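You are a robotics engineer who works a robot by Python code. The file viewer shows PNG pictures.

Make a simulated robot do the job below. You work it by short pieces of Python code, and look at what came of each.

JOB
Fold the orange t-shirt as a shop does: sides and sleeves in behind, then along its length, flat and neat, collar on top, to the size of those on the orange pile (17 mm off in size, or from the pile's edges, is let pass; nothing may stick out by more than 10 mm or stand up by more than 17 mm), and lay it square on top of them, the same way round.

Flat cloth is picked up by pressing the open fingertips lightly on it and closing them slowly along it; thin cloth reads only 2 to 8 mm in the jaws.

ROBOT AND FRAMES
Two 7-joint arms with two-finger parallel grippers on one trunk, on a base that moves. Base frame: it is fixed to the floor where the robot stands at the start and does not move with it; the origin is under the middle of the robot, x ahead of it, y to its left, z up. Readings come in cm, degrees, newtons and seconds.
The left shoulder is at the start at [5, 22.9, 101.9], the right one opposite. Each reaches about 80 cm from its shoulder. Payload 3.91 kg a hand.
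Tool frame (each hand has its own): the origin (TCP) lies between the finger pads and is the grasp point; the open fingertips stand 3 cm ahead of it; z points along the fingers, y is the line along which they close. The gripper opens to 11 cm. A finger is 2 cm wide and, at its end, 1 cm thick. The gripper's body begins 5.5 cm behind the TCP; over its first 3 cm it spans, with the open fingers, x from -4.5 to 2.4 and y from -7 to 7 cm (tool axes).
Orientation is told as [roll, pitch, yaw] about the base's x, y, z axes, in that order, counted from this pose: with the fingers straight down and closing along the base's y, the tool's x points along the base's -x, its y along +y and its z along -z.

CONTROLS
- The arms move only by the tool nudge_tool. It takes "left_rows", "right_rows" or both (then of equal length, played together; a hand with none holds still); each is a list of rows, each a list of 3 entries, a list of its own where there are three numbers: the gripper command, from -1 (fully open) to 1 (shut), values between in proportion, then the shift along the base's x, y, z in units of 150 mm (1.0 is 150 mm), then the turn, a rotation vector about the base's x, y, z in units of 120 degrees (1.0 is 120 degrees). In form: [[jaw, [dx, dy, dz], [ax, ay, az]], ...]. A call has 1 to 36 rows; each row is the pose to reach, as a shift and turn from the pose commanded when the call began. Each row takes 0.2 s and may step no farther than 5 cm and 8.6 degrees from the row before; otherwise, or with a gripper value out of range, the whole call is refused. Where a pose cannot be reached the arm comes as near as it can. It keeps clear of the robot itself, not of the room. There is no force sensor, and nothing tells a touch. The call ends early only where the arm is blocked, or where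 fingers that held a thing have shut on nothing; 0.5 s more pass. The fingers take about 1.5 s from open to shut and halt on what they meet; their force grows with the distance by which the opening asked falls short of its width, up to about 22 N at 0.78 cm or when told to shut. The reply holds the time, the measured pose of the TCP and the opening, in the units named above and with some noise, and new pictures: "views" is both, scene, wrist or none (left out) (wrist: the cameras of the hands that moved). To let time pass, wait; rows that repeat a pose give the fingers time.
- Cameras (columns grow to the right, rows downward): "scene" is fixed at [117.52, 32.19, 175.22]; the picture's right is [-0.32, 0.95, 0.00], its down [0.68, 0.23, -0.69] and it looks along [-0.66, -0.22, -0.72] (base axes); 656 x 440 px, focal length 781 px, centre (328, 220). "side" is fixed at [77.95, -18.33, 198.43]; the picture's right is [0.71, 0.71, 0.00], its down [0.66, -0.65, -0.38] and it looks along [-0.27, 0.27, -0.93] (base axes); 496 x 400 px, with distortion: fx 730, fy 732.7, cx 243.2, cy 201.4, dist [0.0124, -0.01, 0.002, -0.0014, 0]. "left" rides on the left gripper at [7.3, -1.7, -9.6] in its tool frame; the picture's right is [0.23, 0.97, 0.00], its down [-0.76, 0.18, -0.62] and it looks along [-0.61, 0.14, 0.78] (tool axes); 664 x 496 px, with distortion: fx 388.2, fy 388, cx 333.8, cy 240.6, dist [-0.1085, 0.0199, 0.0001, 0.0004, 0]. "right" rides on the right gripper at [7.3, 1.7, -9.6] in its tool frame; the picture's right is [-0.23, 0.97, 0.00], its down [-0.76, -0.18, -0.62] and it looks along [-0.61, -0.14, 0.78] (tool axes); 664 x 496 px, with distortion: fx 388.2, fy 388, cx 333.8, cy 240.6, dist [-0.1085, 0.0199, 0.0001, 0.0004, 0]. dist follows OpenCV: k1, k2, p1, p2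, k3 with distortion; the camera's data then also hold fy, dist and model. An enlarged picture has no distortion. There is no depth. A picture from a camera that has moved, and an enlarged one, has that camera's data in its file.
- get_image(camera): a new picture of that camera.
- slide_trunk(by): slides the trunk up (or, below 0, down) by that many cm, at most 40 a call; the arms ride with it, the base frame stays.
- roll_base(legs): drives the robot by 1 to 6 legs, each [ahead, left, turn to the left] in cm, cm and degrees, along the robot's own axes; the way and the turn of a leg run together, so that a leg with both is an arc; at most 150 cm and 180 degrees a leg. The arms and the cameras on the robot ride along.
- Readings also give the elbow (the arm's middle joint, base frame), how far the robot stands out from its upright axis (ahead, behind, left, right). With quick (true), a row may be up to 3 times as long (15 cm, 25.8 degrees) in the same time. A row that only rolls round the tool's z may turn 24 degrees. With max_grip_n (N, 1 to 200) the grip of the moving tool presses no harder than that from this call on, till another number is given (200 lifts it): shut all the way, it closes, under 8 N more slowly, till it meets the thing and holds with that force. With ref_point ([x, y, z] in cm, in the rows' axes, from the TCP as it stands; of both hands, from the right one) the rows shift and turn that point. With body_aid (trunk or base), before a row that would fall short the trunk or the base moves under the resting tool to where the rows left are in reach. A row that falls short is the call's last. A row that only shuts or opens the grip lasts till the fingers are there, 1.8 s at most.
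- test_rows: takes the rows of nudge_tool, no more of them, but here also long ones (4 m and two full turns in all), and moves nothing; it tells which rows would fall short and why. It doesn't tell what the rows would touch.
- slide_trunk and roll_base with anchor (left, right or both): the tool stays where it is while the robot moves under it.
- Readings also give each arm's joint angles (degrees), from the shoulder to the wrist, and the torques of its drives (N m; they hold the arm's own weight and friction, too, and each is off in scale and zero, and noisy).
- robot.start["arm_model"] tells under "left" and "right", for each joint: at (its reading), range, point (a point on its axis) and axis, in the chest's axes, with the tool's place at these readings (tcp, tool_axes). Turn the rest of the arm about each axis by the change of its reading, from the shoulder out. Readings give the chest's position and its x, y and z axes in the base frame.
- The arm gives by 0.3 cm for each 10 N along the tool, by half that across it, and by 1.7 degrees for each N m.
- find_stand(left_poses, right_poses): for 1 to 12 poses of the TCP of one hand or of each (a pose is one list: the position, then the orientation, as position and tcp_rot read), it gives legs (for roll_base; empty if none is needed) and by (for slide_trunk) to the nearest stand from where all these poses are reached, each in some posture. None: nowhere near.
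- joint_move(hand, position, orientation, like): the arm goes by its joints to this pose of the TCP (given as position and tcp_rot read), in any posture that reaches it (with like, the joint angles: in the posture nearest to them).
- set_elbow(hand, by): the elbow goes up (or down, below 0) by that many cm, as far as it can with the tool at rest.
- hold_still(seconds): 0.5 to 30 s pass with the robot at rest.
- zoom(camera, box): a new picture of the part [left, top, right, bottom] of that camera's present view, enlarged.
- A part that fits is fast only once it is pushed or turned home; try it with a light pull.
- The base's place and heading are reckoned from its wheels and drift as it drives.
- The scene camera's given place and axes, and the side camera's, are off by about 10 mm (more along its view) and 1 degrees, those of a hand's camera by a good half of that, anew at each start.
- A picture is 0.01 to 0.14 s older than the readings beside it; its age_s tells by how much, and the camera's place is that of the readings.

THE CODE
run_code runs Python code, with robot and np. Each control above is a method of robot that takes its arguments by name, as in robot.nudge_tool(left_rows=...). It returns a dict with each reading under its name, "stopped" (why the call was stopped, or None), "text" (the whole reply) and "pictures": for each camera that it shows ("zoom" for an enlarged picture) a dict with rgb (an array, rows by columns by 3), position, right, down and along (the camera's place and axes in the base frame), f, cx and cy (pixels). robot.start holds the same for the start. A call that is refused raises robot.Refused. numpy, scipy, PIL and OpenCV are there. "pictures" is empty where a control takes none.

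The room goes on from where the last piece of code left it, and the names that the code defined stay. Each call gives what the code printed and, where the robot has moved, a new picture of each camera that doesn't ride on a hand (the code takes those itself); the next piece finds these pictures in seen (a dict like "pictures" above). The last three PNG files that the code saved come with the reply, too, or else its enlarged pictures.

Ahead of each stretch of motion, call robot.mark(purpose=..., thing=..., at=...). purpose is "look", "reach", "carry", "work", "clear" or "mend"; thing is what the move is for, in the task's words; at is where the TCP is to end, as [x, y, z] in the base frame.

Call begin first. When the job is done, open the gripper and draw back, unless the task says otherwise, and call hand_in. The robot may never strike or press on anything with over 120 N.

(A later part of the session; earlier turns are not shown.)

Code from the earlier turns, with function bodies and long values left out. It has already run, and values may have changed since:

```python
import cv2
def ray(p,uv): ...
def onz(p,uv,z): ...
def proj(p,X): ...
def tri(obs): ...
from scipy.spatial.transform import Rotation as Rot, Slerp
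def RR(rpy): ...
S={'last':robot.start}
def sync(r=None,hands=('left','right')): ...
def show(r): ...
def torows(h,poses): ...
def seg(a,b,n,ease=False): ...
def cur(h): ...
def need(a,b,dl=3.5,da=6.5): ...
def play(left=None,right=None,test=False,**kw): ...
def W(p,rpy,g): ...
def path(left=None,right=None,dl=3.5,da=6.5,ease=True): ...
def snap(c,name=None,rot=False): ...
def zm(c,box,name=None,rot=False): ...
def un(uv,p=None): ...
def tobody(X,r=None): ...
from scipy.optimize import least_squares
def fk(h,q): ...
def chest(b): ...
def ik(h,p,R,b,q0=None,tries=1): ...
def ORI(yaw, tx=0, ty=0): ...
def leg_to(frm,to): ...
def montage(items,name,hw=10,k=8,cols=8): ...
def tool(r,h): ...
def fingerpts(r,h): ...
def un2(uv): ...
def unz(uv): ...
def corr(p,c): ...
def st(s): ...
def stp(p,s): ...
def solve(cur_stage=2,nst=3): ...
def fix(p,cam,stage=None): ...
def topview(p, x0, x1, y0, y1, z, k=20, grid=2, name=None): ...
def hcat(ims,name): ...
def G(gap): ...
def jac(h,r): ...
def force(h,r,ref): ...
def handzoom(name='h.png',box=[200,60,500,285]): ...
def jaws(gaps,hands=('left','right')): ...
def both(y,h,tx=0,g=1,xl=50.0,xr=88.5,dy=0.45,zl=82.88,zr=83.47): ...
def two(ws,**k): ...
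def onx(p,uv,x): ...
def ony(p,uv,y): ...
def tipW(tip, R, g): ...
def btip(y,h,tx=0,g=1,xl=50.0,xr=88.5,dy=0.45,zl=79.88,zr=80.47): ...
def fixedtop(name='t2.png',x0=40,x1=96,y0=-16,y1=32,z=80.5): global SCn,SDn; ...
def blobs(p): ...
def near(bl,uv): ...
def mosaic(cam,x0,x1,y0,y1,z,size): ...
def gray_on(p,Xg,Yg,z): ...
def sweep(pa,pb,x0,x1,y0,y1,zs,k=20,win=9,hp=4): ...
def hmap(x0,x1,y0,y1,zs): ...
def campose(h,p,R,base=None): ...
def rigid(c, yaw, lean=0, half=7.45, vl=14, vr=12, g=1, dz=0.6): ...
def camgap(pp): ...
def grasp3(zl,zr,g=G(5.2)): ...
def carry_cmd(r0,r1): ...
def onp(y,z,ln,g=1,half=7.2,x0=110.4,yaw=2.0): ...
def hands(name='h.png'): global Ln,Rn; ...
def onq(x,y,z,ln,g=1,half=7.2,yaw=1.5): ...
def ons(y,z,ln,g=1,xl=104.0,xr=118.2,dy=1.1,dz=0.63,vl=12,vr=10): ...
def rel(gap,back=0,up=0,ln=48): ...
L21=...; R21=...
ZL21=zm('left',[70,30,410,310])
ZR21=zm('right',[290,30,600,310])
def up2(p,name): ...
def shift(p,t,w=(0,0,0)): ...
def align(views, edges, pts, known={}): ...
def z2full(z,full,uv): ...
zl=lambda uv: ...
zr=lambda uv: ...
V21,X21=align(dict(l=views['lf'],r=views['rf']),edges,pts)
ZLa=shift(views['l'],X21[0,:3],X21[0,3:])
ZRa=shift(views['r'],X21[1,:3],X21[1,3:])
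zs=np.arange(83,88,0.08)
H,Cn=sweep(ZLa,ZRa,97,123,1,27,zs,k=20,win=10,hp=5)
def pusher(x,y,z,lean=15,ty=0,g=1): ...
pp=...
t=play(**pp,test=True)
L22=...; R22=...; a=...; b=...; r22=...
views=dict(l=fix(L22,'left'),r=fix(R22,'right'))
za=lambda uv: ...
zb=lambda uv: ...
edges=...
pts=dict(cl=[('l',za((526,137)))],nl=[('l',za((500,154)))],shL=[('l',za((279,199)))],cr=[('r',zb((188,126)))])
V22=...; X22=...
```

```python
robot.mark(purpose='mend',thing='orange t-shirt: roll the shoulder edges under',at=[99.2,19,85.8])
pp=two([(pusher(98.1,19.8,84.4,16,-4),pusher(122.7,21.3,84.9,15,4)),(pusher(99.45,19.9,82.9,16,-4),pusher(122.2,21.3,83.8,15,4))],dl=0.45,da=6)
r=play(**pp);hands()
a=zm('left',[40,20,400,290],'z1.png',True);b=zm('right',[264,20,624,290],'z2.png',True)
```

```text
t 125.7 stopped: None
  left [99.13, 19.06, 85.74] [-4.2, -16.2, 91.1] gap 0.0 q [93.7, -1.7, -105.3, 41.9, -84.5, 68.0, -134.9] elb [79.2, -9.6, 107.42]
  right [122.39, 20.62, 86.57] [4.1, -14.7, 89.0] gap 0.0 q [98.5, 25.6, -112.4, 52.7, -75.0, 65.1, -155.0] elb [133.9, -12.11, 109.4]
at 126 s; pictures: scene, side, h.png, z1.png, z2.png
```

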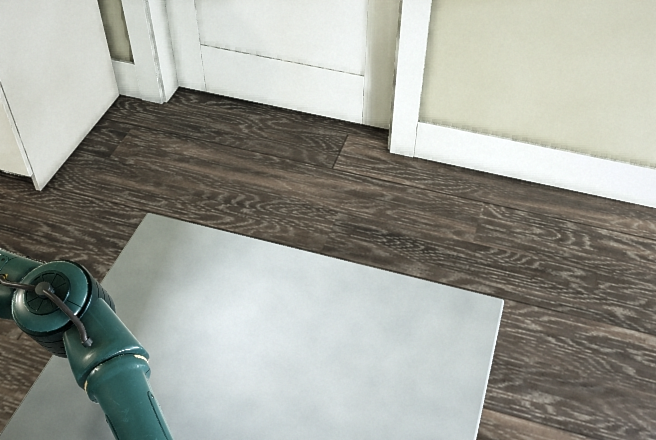

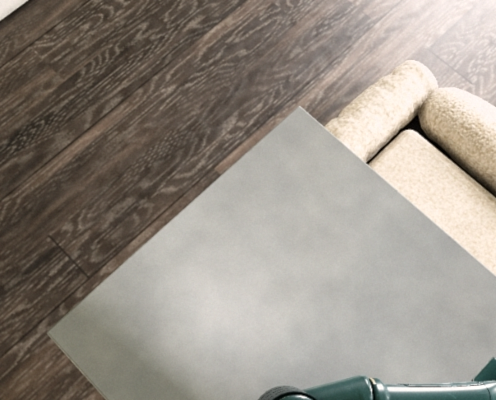

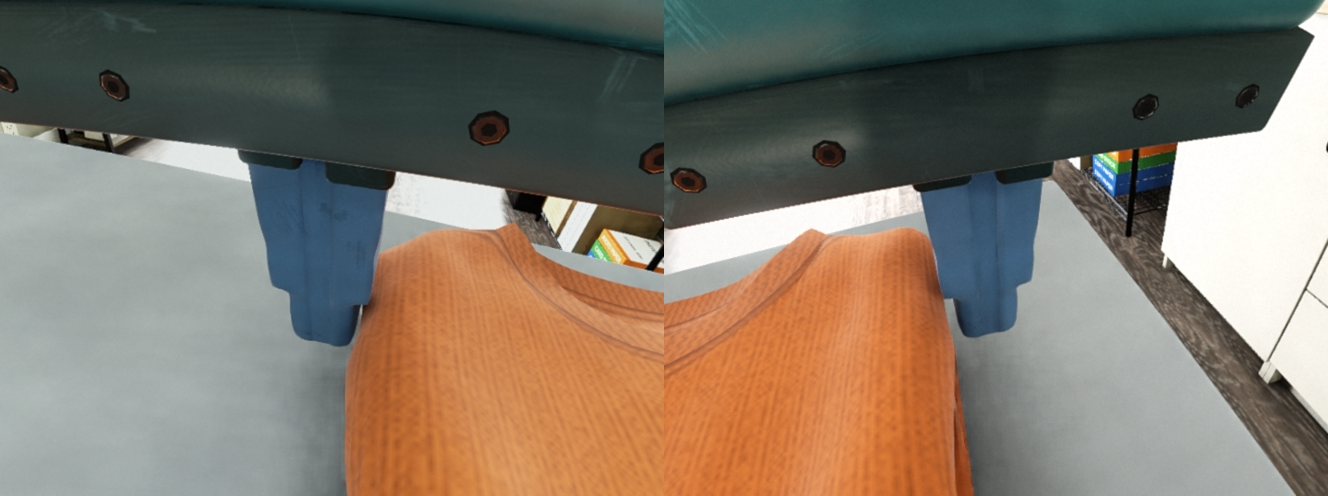

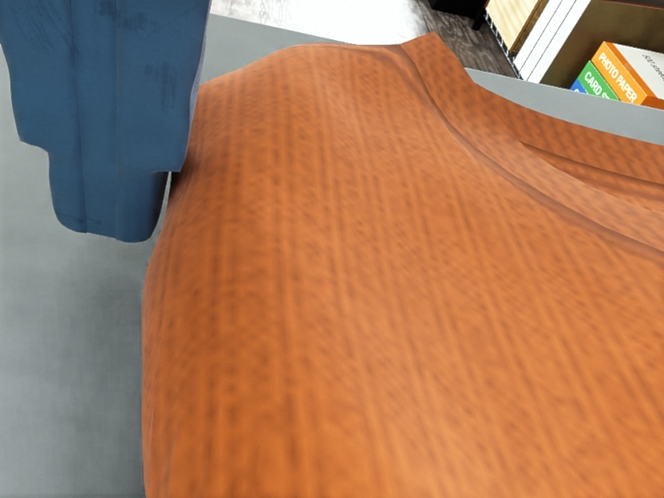

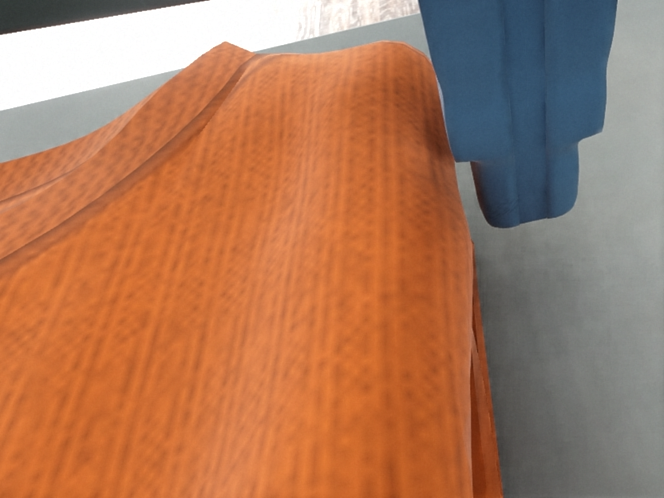

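```python
def oldf(p,h,X=None):
    X=X22 if X is None else X;i=0 if h=='left' else 1
    return shift(fix(p,h),X[i,:3],X[i,3:])
af,bf=oldf(a,'left'),oldf(b,'right')
print('cl',onz(af,unz((434,32)),85.9).round(1),ony(af,unz((434,32)),24.74),'cr',onz(bf,unz((223,41)),86).round(1),ony(bf,unz((223,41)),24.9))
print('L edge',[onz(af,unz(uv),84.7).round(1) for uv in((200,86),(170,200),(143,300),(143,490))],'hump',ony(af,unz((300,45)),22.8))
print('R edge',[onz(bf,unz(uv),85.3).round(1) for uv in((435,80),(458,190),(472,280),(470,490))],'hump',ony(bf,unz((385,41)),22.6))
pp=two([(pusher(100.5,20.0,81.8,16,-4),pusher(121.8,21.3,82.8,15,4))],dl=0.4,da=6)
r=play(**pp);hands();print([force(h,r,r22) for h in('left','right')])
a=zm('left',[40,50,400,320],'z1.png',True);b=zm('right',[264,50,624,320],'z2.png',True)
```

```text
cl [104.3  24.4  85.9] [104.4  24.7  85.7] cr [114.4  24.8  86. ] [114.3  24.9  85.9]
L edge [array([99.4, 22. , 84.7]), array([99.2, 18.5, 84.7]), array([99.1, 16.4, 84.7]), array([99.6, 13.9, 84.7])] hump [101.3  22.8  85.7]
R edge [array([119.1,  22.2,  85.3]), array([119.1,  18.7,  85.3]), array([119.1,  16.8,  85.3]), array([118.6,  13.8,  85.3])] hump [118.2  22.6  86.3]
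t 126.9 stopped: None
  left [100.13, 19.17, 84.62] [-4.2, -16.2, 91.1] gap 0.0 q [92.1, -4.2, -105.5, 38.3, -84.7, 67.4, -135.7] elb [80.61, -9.69, 106.5]
  right [121.96, 20.58, 85.66] [4.0, -14.7, 89.1] gap 0.0 q [97.7, 25.2, -112.5, 52.7, -75.4, 64.2, -154.4] elb [133.72, -12.0, 108.99]
[array([-1.7,  0.2,  2.1]), array([-0.4, -0.7, -0.8])]
at 127 s; pictures: scene, side, h.png, z1.png, z2.png
```

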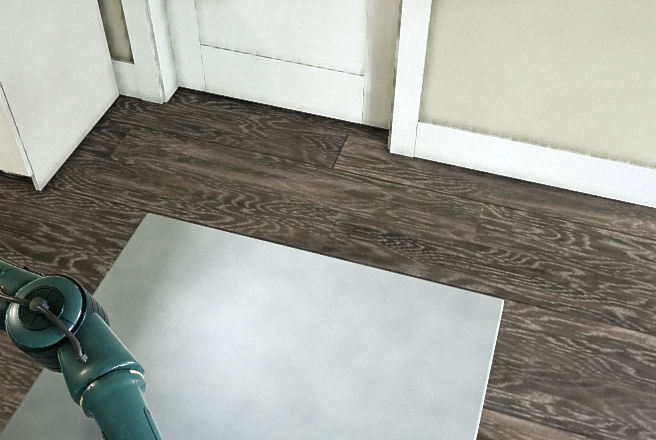

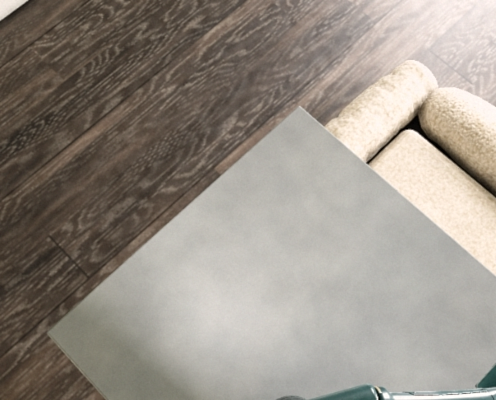

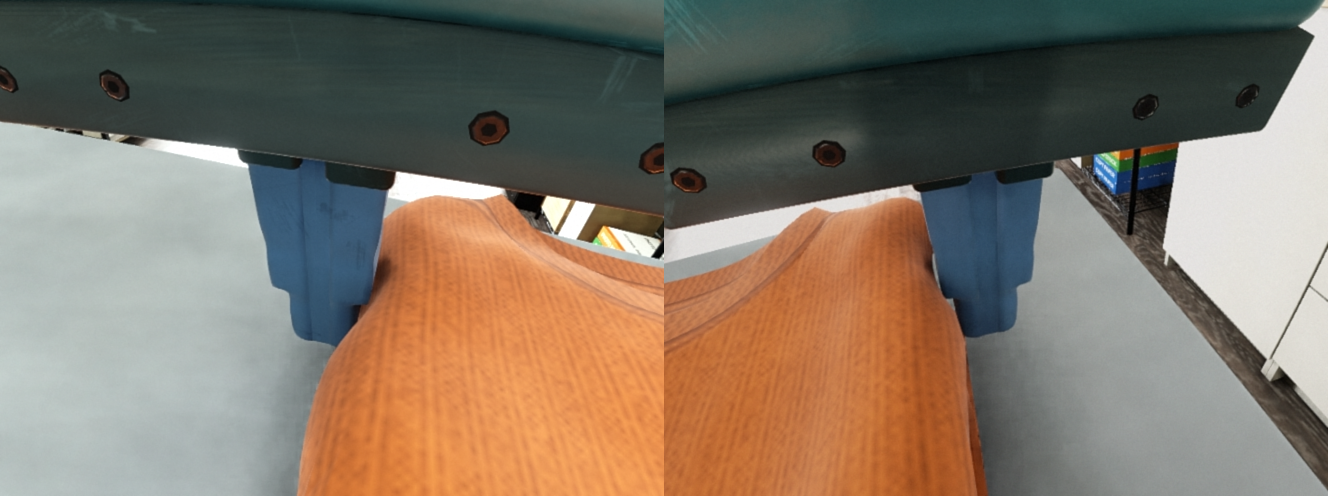

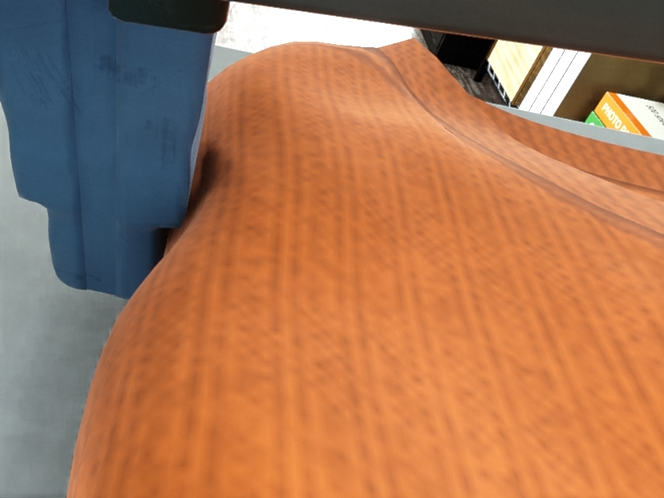

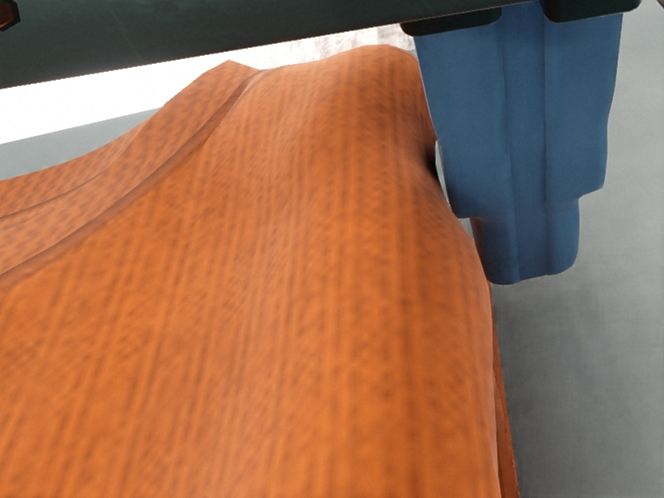

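```python
pp=two([(pusher(97,19.8,82.2,16,-4),pusher(124,21,83.2,15,4)),(pusher(95.8,19.5,85.5,16,-4),pusher(124.5,20.6,86.4,15,4))],dl=1.0,da=6)
r=play(**pp);hands()
a=zm('left',[40,20,400,290],'z1.png',True);b=zm('right',[264,20,624,290],'z2.png',True)
```

```text
t 129.1 stopped: None
  left [95.48, 18.63, 88.33] [-4.2, -16.2, 91.1] gap 0.0 q [97.2, 6.2, -104.7, 51.3, -84.5, 69.4, -133.7] elb [74.99, -9.6, 109.3]
  right [124.66, 19.86, 89.24] [4.1, -14.8, 89.1] gap 0.0 q [102.3, 29.2, -113.6, 55.6, -73.3, 66.9, -156.3] elb [135.7, -13.22, 111.11]
at 129 s; pictures: scene, side, h.png, z1.png, z2.png
```

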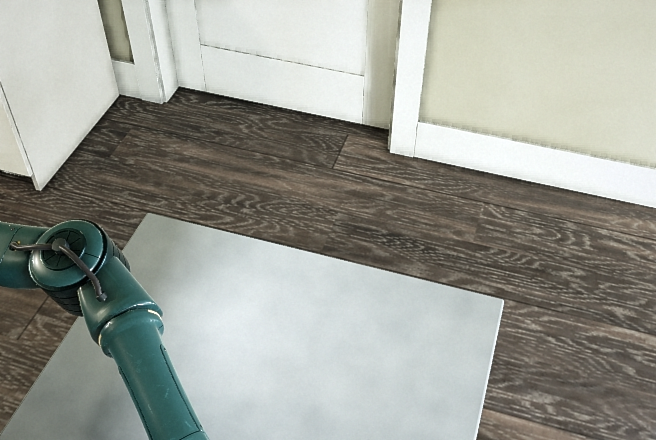

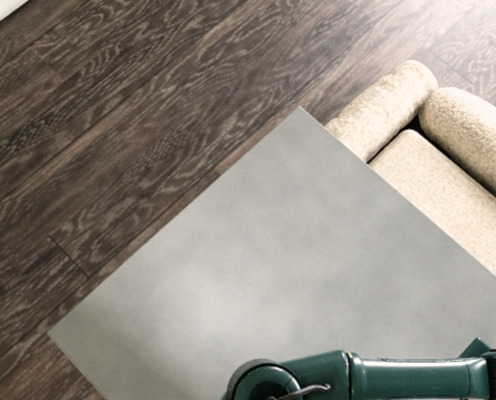

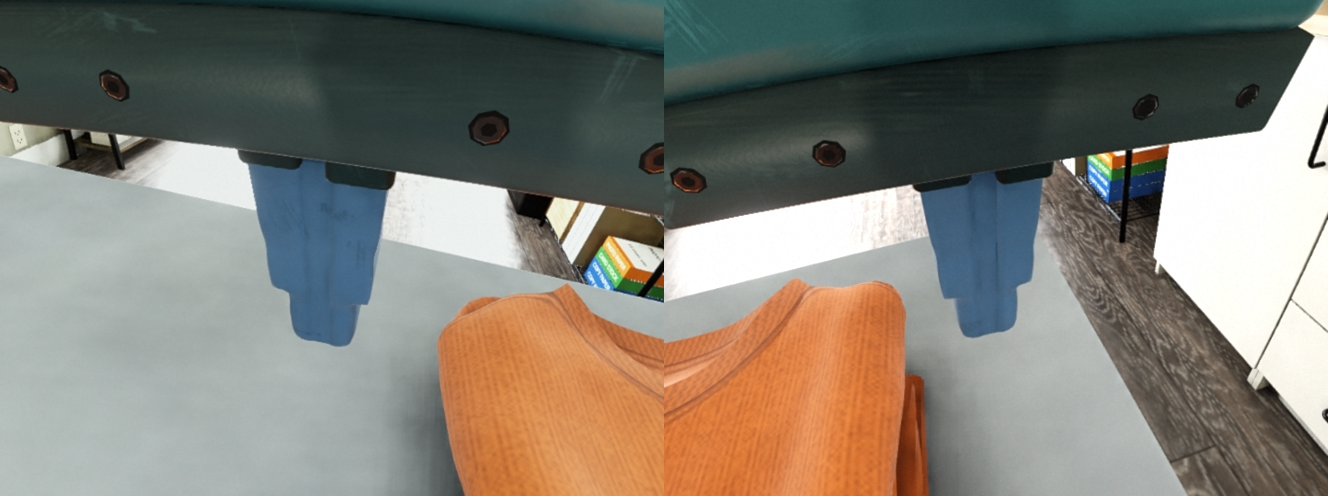

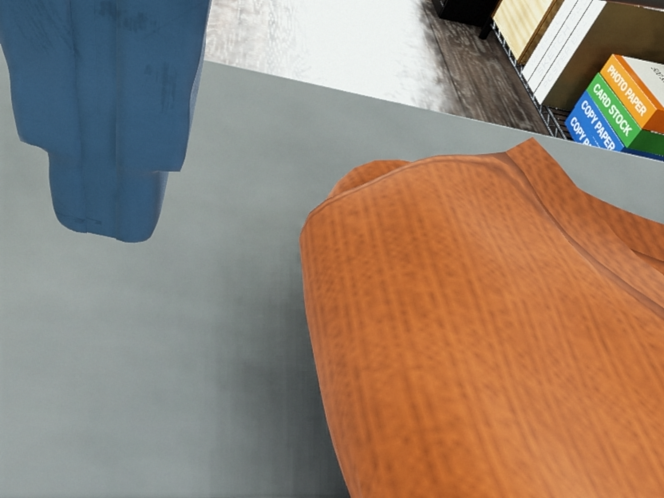

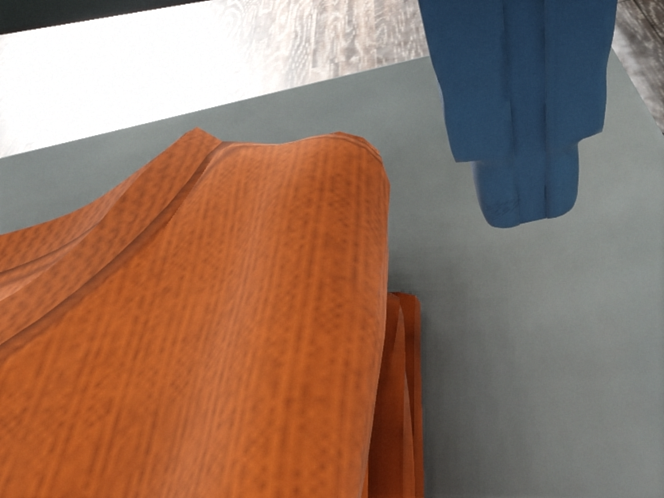

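```python
TL=np.array([1.18,-0.3,0.04]);TR=np.array([1.8,0.94,0.3])
def shW(h,tip,lean,roll,g):
    # tip in the pile's frame; roll>0: fingers point inward
    s=-1 if h=='left' else 1
    R=Rot.from_euler('x',lean,degrees=True)*Rot.from_euler('y',s*roll,degrees=True)*Rot.from_euler('z',90,degrees=True)
    return tipW(np.array(tip,float)+(TL if h=='left' else TR),R,g)
def sh2(xl,xr,y,z,lean,roll,g,dzr=0.15): return shW('left',[xl,y,z],lean,roll,g),shW('right',[xr,y+0.2,z+dzr],lean,roll,g)
b=(99.22,-45.56,89.9,105.91)
qa=np.array(S['last']['left_joint angles']);qb=np.array(S['last']['right_joint angles'])
for a_ in [(100.9,117.8,20.9,87.5,18,8),(102.8,115.9,20.9,85,18,8),(102.6,116.1,17,90,45,20),(102.4,116.3,11,96,70,30),(102.4,116.3,5,101,85,35),(102.4,116.3,20.9,86,20,35)]:
    Lw,Rw=sh2(*a_,1)
    qa,ea,_=ik('left',Lw[0],Lw[1],b,q0=qa);qb,eb,_=ik('right',Rw[0],Rw[1],b,q0=qb);print(a_,qa,ea,qb,eb)
pp=two([sh2(97,121,20.5,88.3,18,6,G(3)),sh2(100.7,118.0,20.9,87.8,18,8,G(4.6))],dl=1.6,da=6)
t=play(**pp,test=True)
if 'every row' in t['text']:
    robot.mark(purpose='mend',thing='orange t-shirt: shoulder fold lines',at=[101.5,19.7,90.6])
    r=play(**pp);hands();L23,R23=Ln,Rn;r23=r
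    a=zm('left',[130,20,490,290],'z1.png',True);b_=zm('right',[174,20,534,290],'z2.png',True)
```

```text
(100.9, 117.8, 20.9, 87.5, 18, 8) [  96.   -4. -100.   38.  -84.   69. -139.] 0.0 [ 102.   26. -110.   55.  -73.   65. -155.] 0.0
(102.8, 115.9, 20.9, 85, 18, 8) [  93.   -9. -101.   32.  -85.   68. -139.] 0.0 [ 100.   24. -111.   55.  -75.   62. -153.] 0.0
(102.6, 116.1, 17, 90, 45, 20) [  96.   17. -100.   87. -125.   50. -102.] 0.0 [ 100.   50. -106.   95. -105.   36. -133.] 0.0
(102.4, 116.3, 11, 96, 70, 30) [  75.   28.  -78.  112. -161.   56. -105.] 0.59 [  85.   68.  -89.  116. -142.   22. -119.] 0.0
(102.4, 116.3, 5, 101, 85, 35) [  29.    5.  -30.  125. -161.   60. -169.] 2.14 [  55.   77.  -58.  128. -161.   15. -113.] 0.0
(102.4, 116.3, 20.9, 86, 20, 35) [  66.   -2.  -33.   50. -126.   76. -157.] 0.0 [  73.   31.  -55.   55.  -90.   73. -169.] 1.13
every row is in reach
t 130.7 stopped: None
  left [101.34, 19.59, 90.55] [-8.0, -18.4, 90.1] gap 4.56 q [96.8, -3.0, -101.5, 40.0, -83.2, 68.8, -137.5] elb [80.02, -9.77, 109.2]
  right [120.18, 21.18, 91.02] [7.9, -18.0, 90.3] gap 4.56 q [102.1, 25.8, -110.5, 54.3, -72.6, 64.8, -156.0] elb [134.01, -12.49, 111.2]
at 131 s; pictures: scene, side, h.png, z1.png, z2.png
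```

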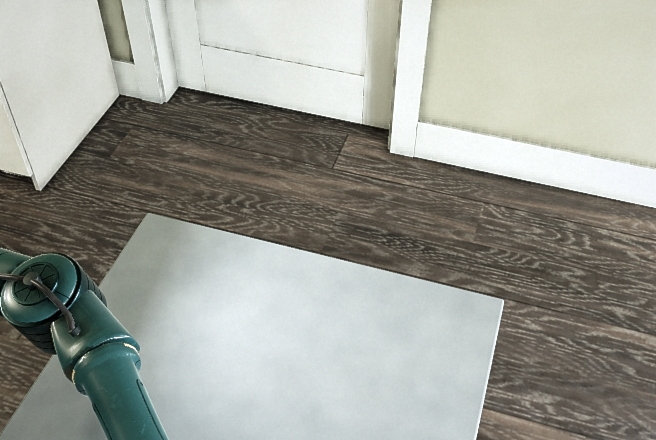

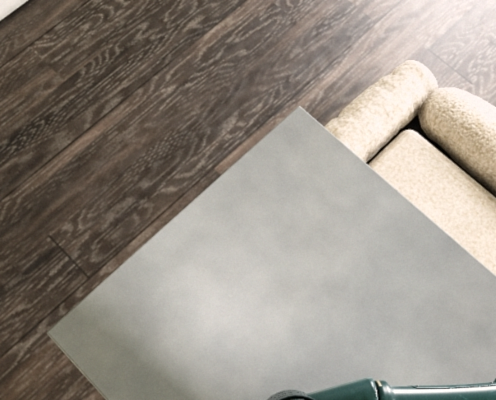

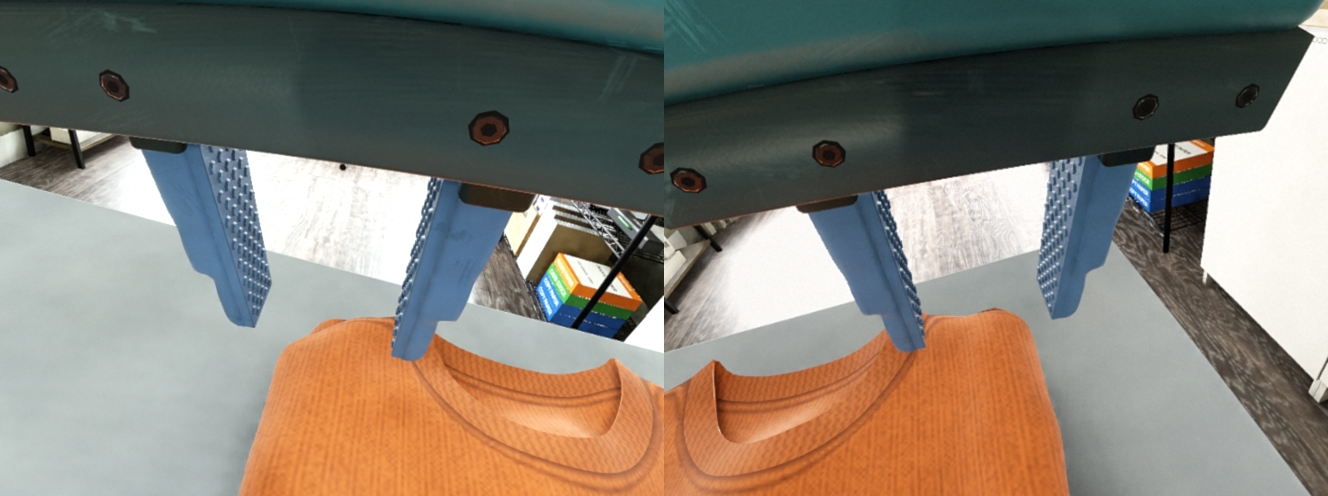

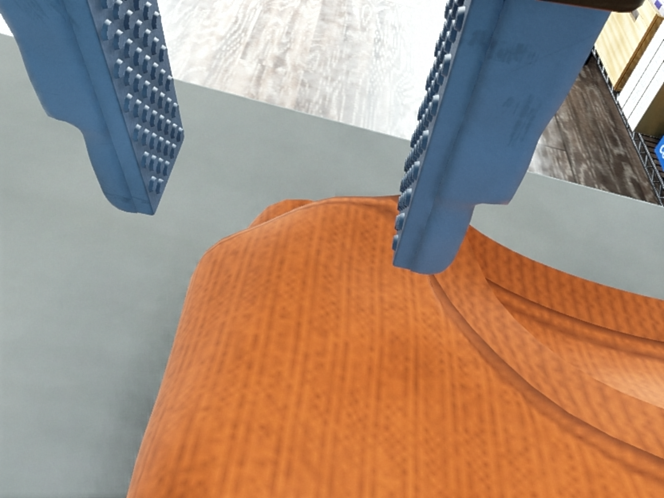

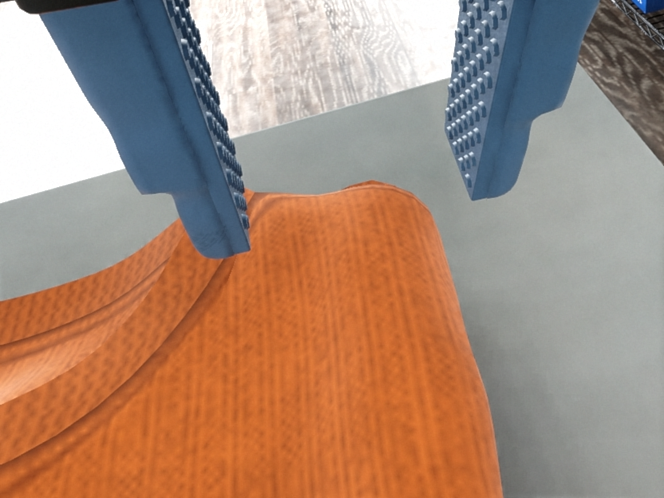

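```python
Lf,Rf=oldf(L23,'left'),oldf(R23,'right')
hcat([topview(Lf,96,112,13,28,85.4,40,1),topview(Rf,107,123,13,28,85.9,40,1)],'t1.png')
bp=oldf(b_,'right');ap=oldf(a,'left')
r_prev=oldf(dict(R22,**{k:v for k,v in R22.items()}),'right')
b22=dict(b_);b22.update({k:R22[k] for k in('position','right','down','along')});b22['cx']=b_['cx']-(264-174)*b_['f']/388.2*1.0
def prevz(full,box,uv,h):
    # pixel of an earlier enlarged picture -> ray, by its box
    z=dict(full);z.pop('dist',None);z.pop('fy',None)
    K=np.array([[full['f'],0,full['cx']],[0,full['fy'],full['cy']],[0,0,1.]])
    return z
print({k:v for k,v in b_.items() if k!='rgb'})
print('collar tips',tri([(Lf,un((615,359))),(Rf,un((905-664,322)))]))
zs=np.arange(83.5,88,0.07)
H,Cn=sweep(Lf,Rf,101,118,16,26,zs,k=20,win=8,hp=5)
print('   ',np.arange(102,118,1))
for i,y in enumerate(range(25,16,-1)): print(y,np.where(Cn[20+20*i,20::20]>0.3,H[20+20*i,20::20],np.nan).round(1))
```

```text
{'position': array([119.8 ,  11.33,  98.11]), 'right': array([-0.9652,  0.171 ,  0.1976]), 'down': array([0.2598, 0.5427, 0.7987]), 'along': array([ 0.0294,  0.8223, -0.5682]), 'f': 673.3, 'cx': 293.2, 'cy': 409.2, 'age_s': 0.031}
collar tips (array([114.16,  24.15,  86.04]), [0.29, 0.29])
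    [102 103 104 105 106 107 108 109 110 111 112 113 114 115 116 117]
25 [86.3 87.6 87.6  nan  nan  nan  nan  nan 83.9 84.7  nan  nan  nan 85.6 85.6  nan]
24 [ nan 86.2 84.8  nan 85.6 85.5 85.5 85.5 84.4 85.1 85.5  nan  nan  nan  nan 87.3]
23 [ nan 86.2  nan  nan 85.4 85.6 85.7 85.9 84.6 85.1  nan  nan 85.1 85.  86.3  nan]
22 [ nan 85.9 85.9 84.9 85.9 85.5 85.7 86.3 84.6 85.2 87.8 85.  85.1 86.3 86.3  nan]
21 [ nan  nan 86.2 84.8 84.8 85.6 85.7 84.6 85.2 85.2 86.1 85.  86.4 86.3  nan  nan]
20 [ nan  nan 86.2 86.2  nan  nan 86.2 85.8 86.   nan  nan 86.4 86.4  nan  nan  nan]
19 [ nan  nan  nan 86.3 86.4  nan  nan  nan 86.5 86.4 86.4 86.4 86.4  nan  nan  nan]
18 [ nan  nan  nan  nan 86.5 86.3 87.2  nan  nan 86.5 86.5 86.4  nan  nan  nan  nan]
17 [ nan  nan  nan  nan  nan  nan 87.3 87.8  nan 86.5 86.5  nan  nan  nan  nan  nan]
at 131 s; pictures: t1.png
```

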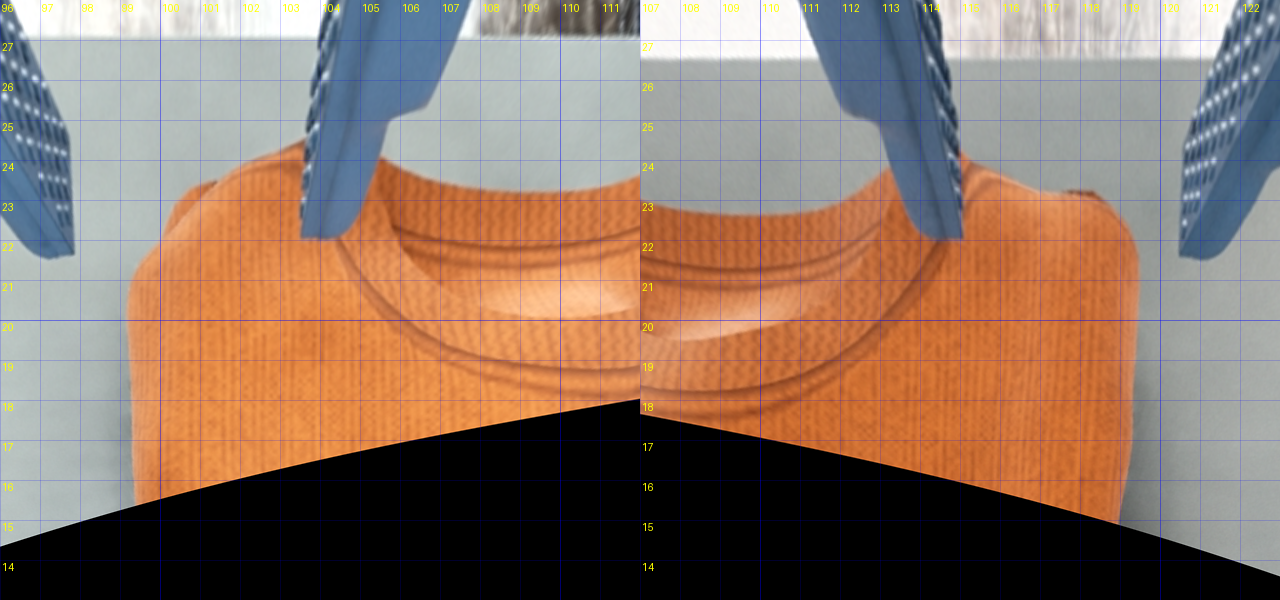

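```python
r=play(**two([sh2(100.8,117.9,20.8,85.0,18,8,G(4.6))],dl=0.8,da=6));hands('h0.png')
ws=[]
for gap in (4.2,3.8,3.4,3.0,2.6,2.2,1.8,1.4,0.9,0,0,0):
    s=(4.6-max(gap,0.4))/2*0.8
    ws.append(sh2(100.8+s,117.9-s,20.8,85.0+s*0.12,18,8,G(gap)))
r=play(left=[w[0] for w in ws],right=[w[1] for w in ws]);hands()
handzoom('z1.png',box=[150,20,550,320])
```

```text
t 131.8 stopped: None
  left [101.43, 19.61, 87.83] [-8.1, -18.4, 90.1] gap 4.56 q [94.3, -3.1, -102.4, 40.3, -84.4, 66.2, -136.9] elb [79.99, -9.69, 107.78]
  right [120.09, 21.1, 88.25] [7.9, -18.0, 90.3] gap 4.56 q [99.6, 26.0, -110.9, 55.1, -73.8, 61.9, -155.3] elb [134.09, -12.3, 110.0]
t 134.4 stopped: None
  left [103.16, 19.52, 87.99] [-8.0, -18.5, 90.1] gap 0.37 q [93.9, -6.7, -102.1, 36.0, -84.2, 66.8, -137.6] elb [81.89, -10.02, 107.59]
  right [118.4, 21.03, 88.49] [7.7, -17.7, 90.3] gap 0.68 q [99.8, 24.1, -110.8, 54.8, -74.1, 62.5, -153.5] elb [133.09, -11.9, 110.1]
at 135 s; pictures: scene, side, h0.png, h.png, z1.png
```

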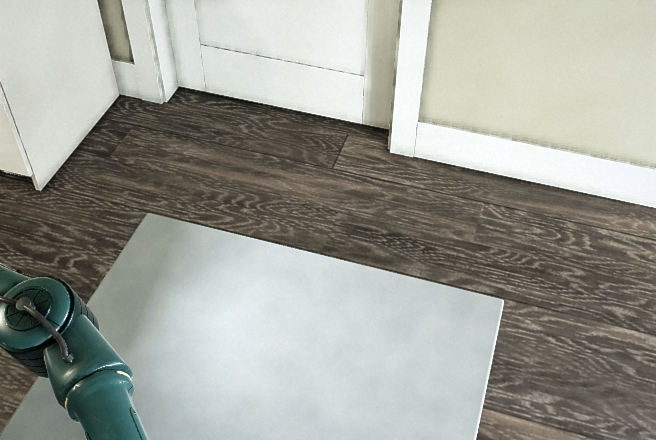

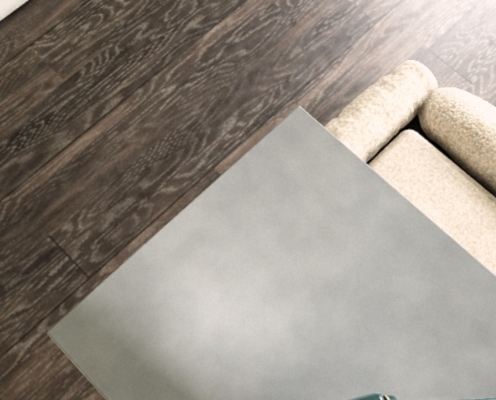

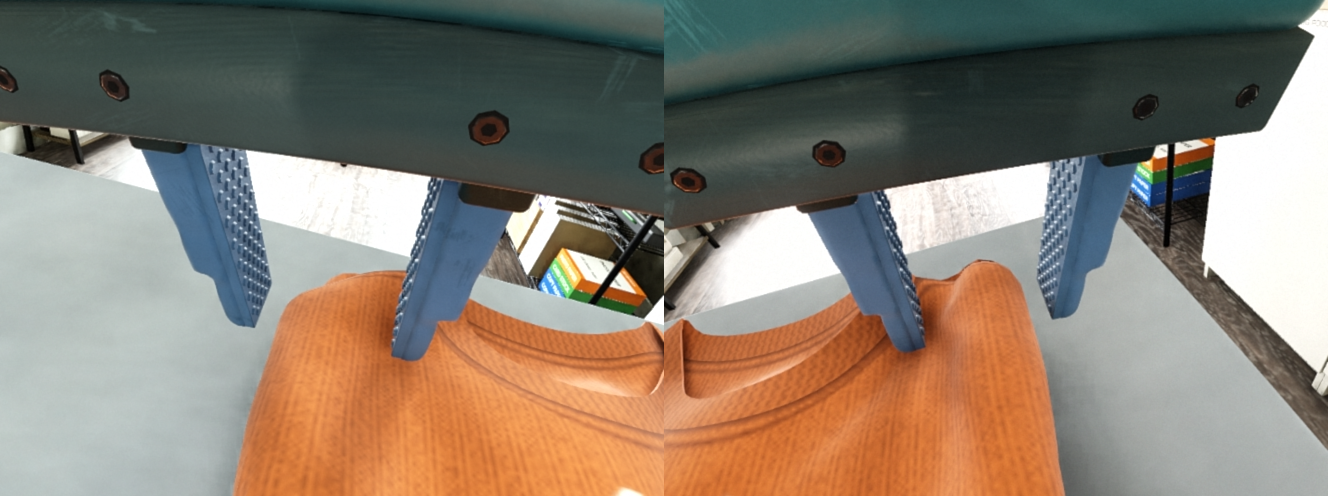

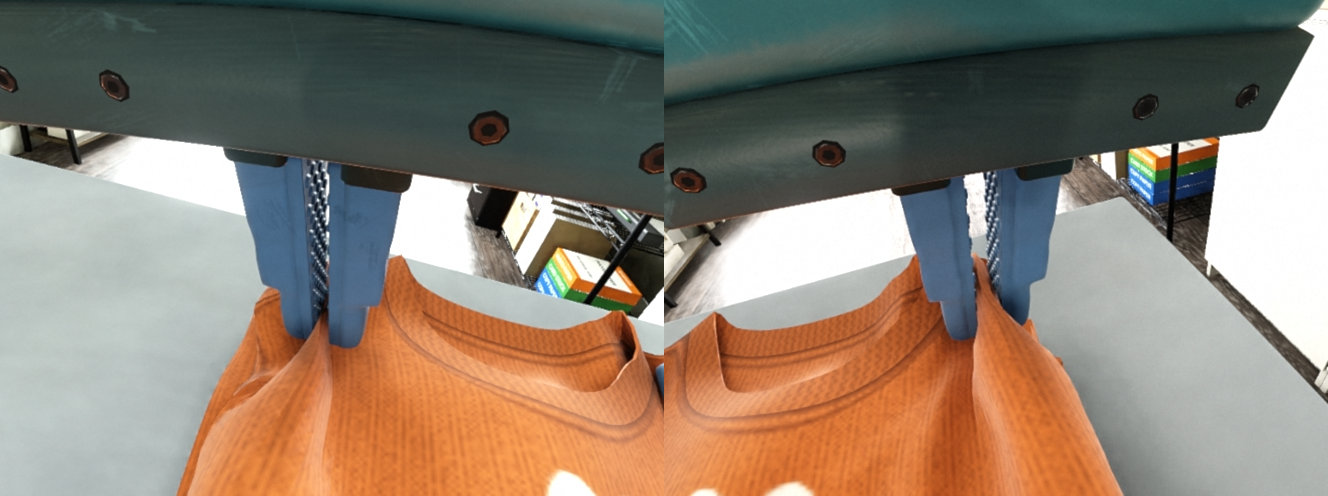

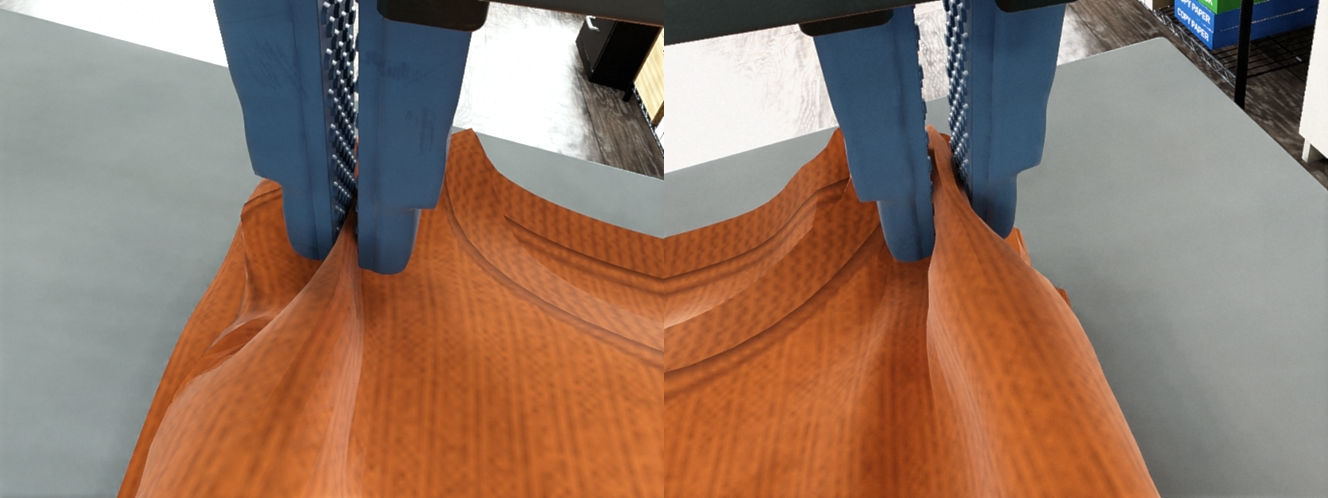

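```python
robot.mark(purpose='mend',thing='orange t-shirt: reseat the sleeves',at=[101,15,92])
r=play(**two([sh2(102.4,116.3,19.0,89.5,30,14,1)],dl=0.9,da=4));hands()
handzoom('z1.png',box=[100,0,600,375])
```

```text
t 136.3 stopped: None
  left [102.72, 17.2, 92.01] [-14.3, -30.2, 90.3] gap 0.37 q [101.0, 7.6, -104.7, 66.8, -94.4, 54.7, -119.1] elb [74.18, -10.0, 111.4]
  right [118.74, 18.77, 92.39] [13.8, -29.8, 90.4] gap 0.66 q [106.1, 36.8, -112.2, 76.6, -81.0, 49.2, -145.2] elb [139.2, -15.6, 112.41]
at 136 s; pictures: scene, side, h.png, z1.png
```

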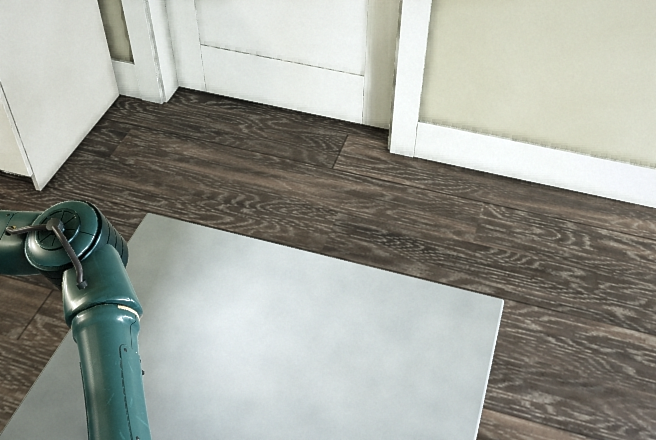

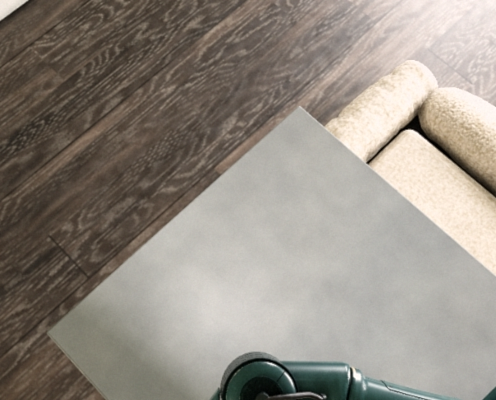

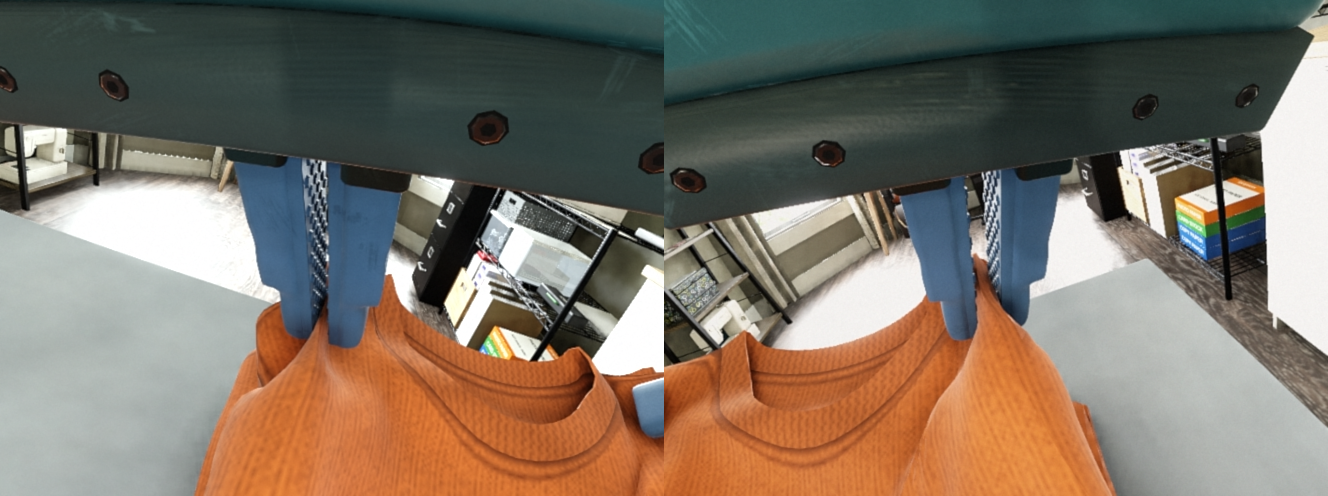

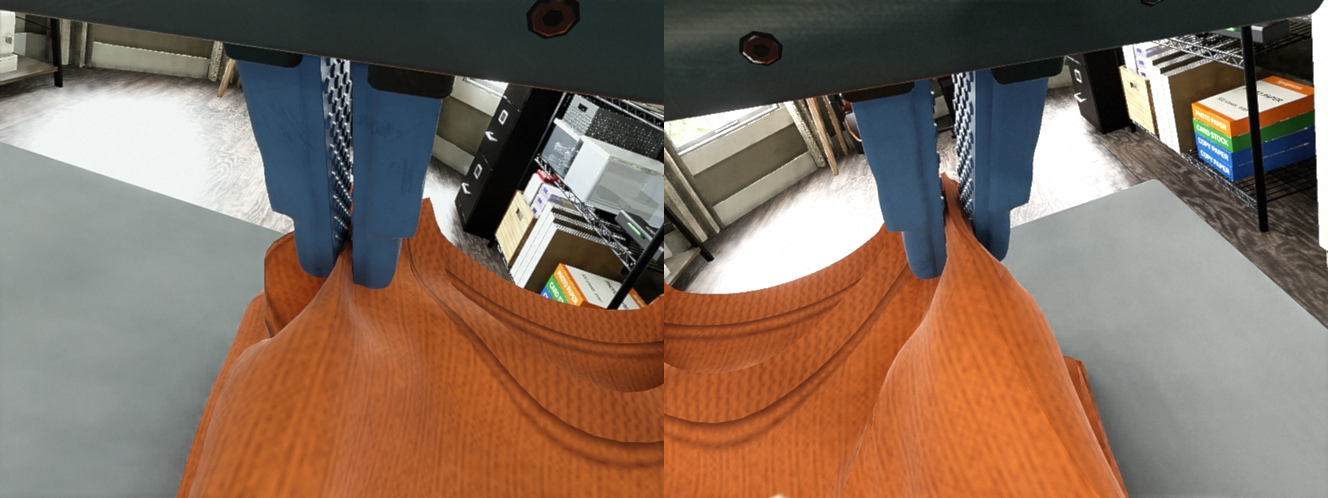

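```python
pp=two([sh2(102.3,116.4,15,94,48,22,1),sh2(102.2,116.5,10.5,98.5,64,26,1)],dl=1.0,da=4)
t=play(**pp,test=True)
if 'every row' in t['text']:
    r=play(**pp);hands()
    handzoom('z1.png',box=[100,0,600,375])
```

```text
every row is in reach
t 139.6 stopped: None
  left [101.96, 7.82, 99.63] [-26.0, -64.4, 90.1] gap 0.36 q [107.9, 25.1, -107.3, 112.6, -150.6, 52.7, -76.7] elb [64.88, -12.79, 114.2]
  right [119.56, 9.29, 100.07] [25.6, -64.2, 90.6] gap 0.66 q [109.1, 65.6, -109.3, 117.4, -131.0, 27.4, -115.7] elb [149.59, -26.81, 109.99]
at 140 s; pictures: scene, side, h.png, z1.png
```

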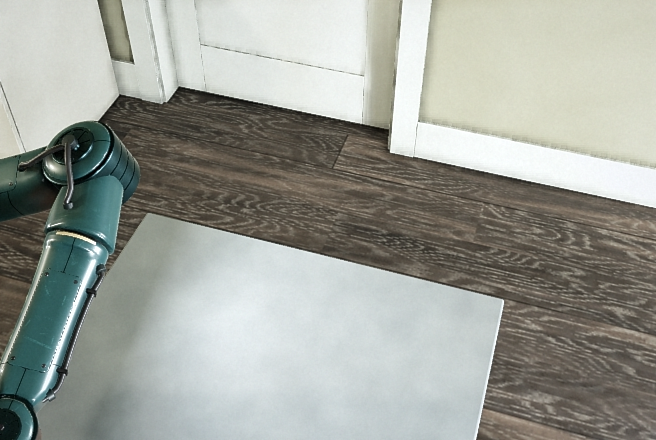

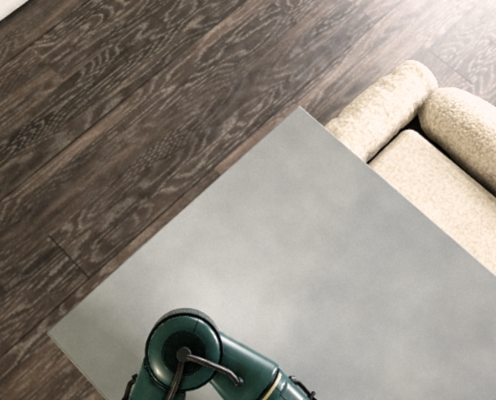

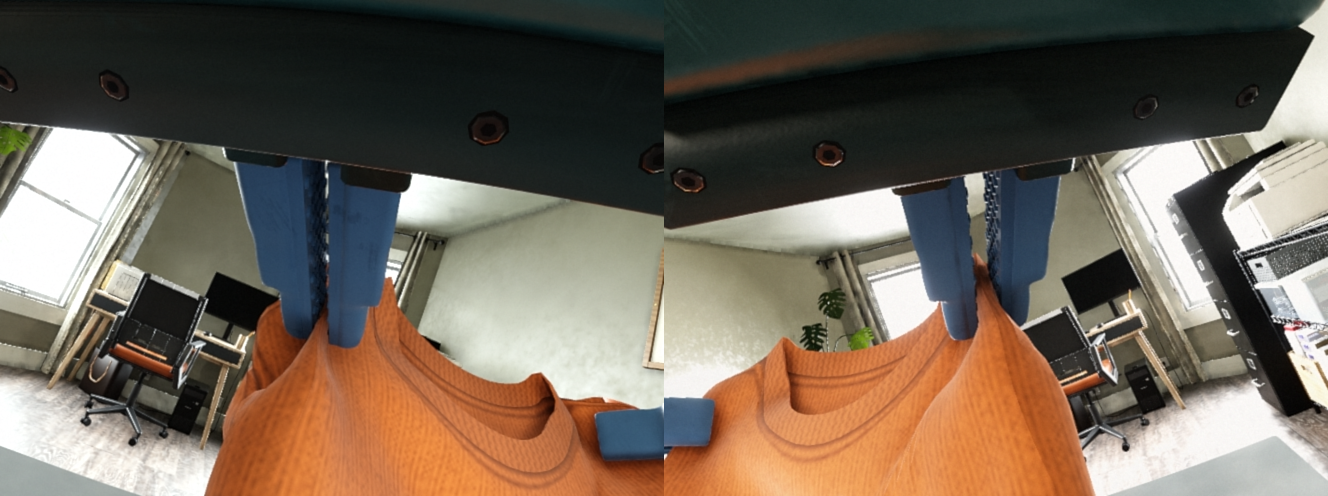

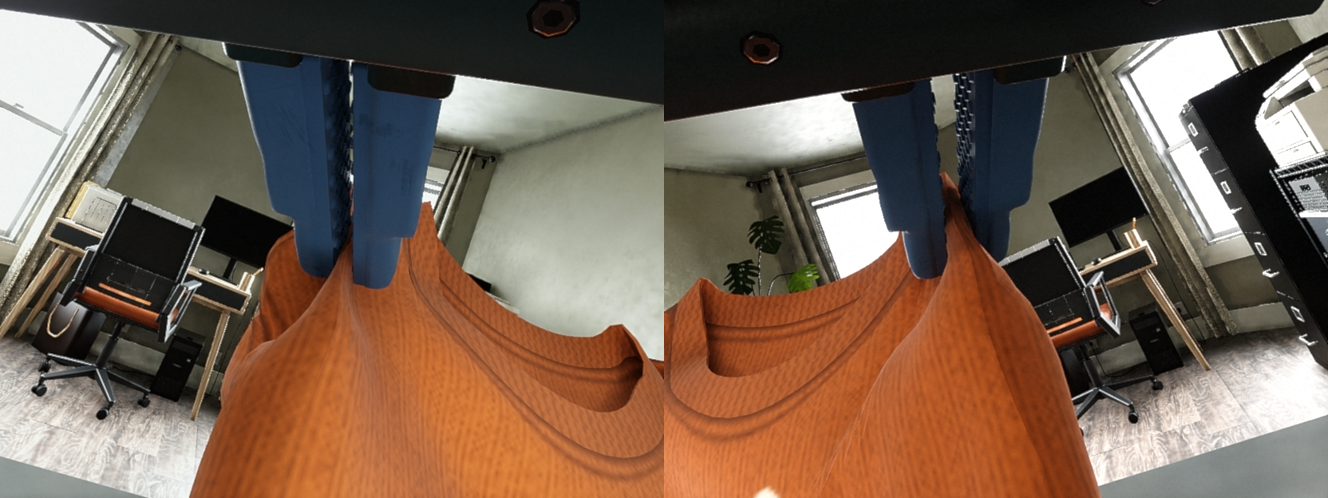

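```python
pp=two([sh2(102.2,116.5,6,101.0,62,26,1),sh2(102.2,116.5,2.5,101.3,58,26,1)],dl=1.0,da=4)
t=play(**pp,test=True)
if 'every row' in t['text']:
    r=play(**pp);hands()
    handzoom('z1.png',box=[100,0,600,375])
```

```text
every row is in reach
t 142.3 stopped: None
  left [101.92, -0.06, 102.73] [-26.2, -58.2, 90.3] gap 0.36 q [114.9, 26.9, -101.8, 125.1, -136.0, 61.5, -75.4] elb [64.09, -14.4, 117.6]
  right [119.63, 1.39, 103.1] [25.7, -58.0, 90.3] gap 0.66 q [118.1, 74.8, -106.8, 131.2, -114.0, 40.0, -122.6] elb [151.48, -31.7, 110.1]
at 143 s; pictures: scene, side, h.png, z1.png
```

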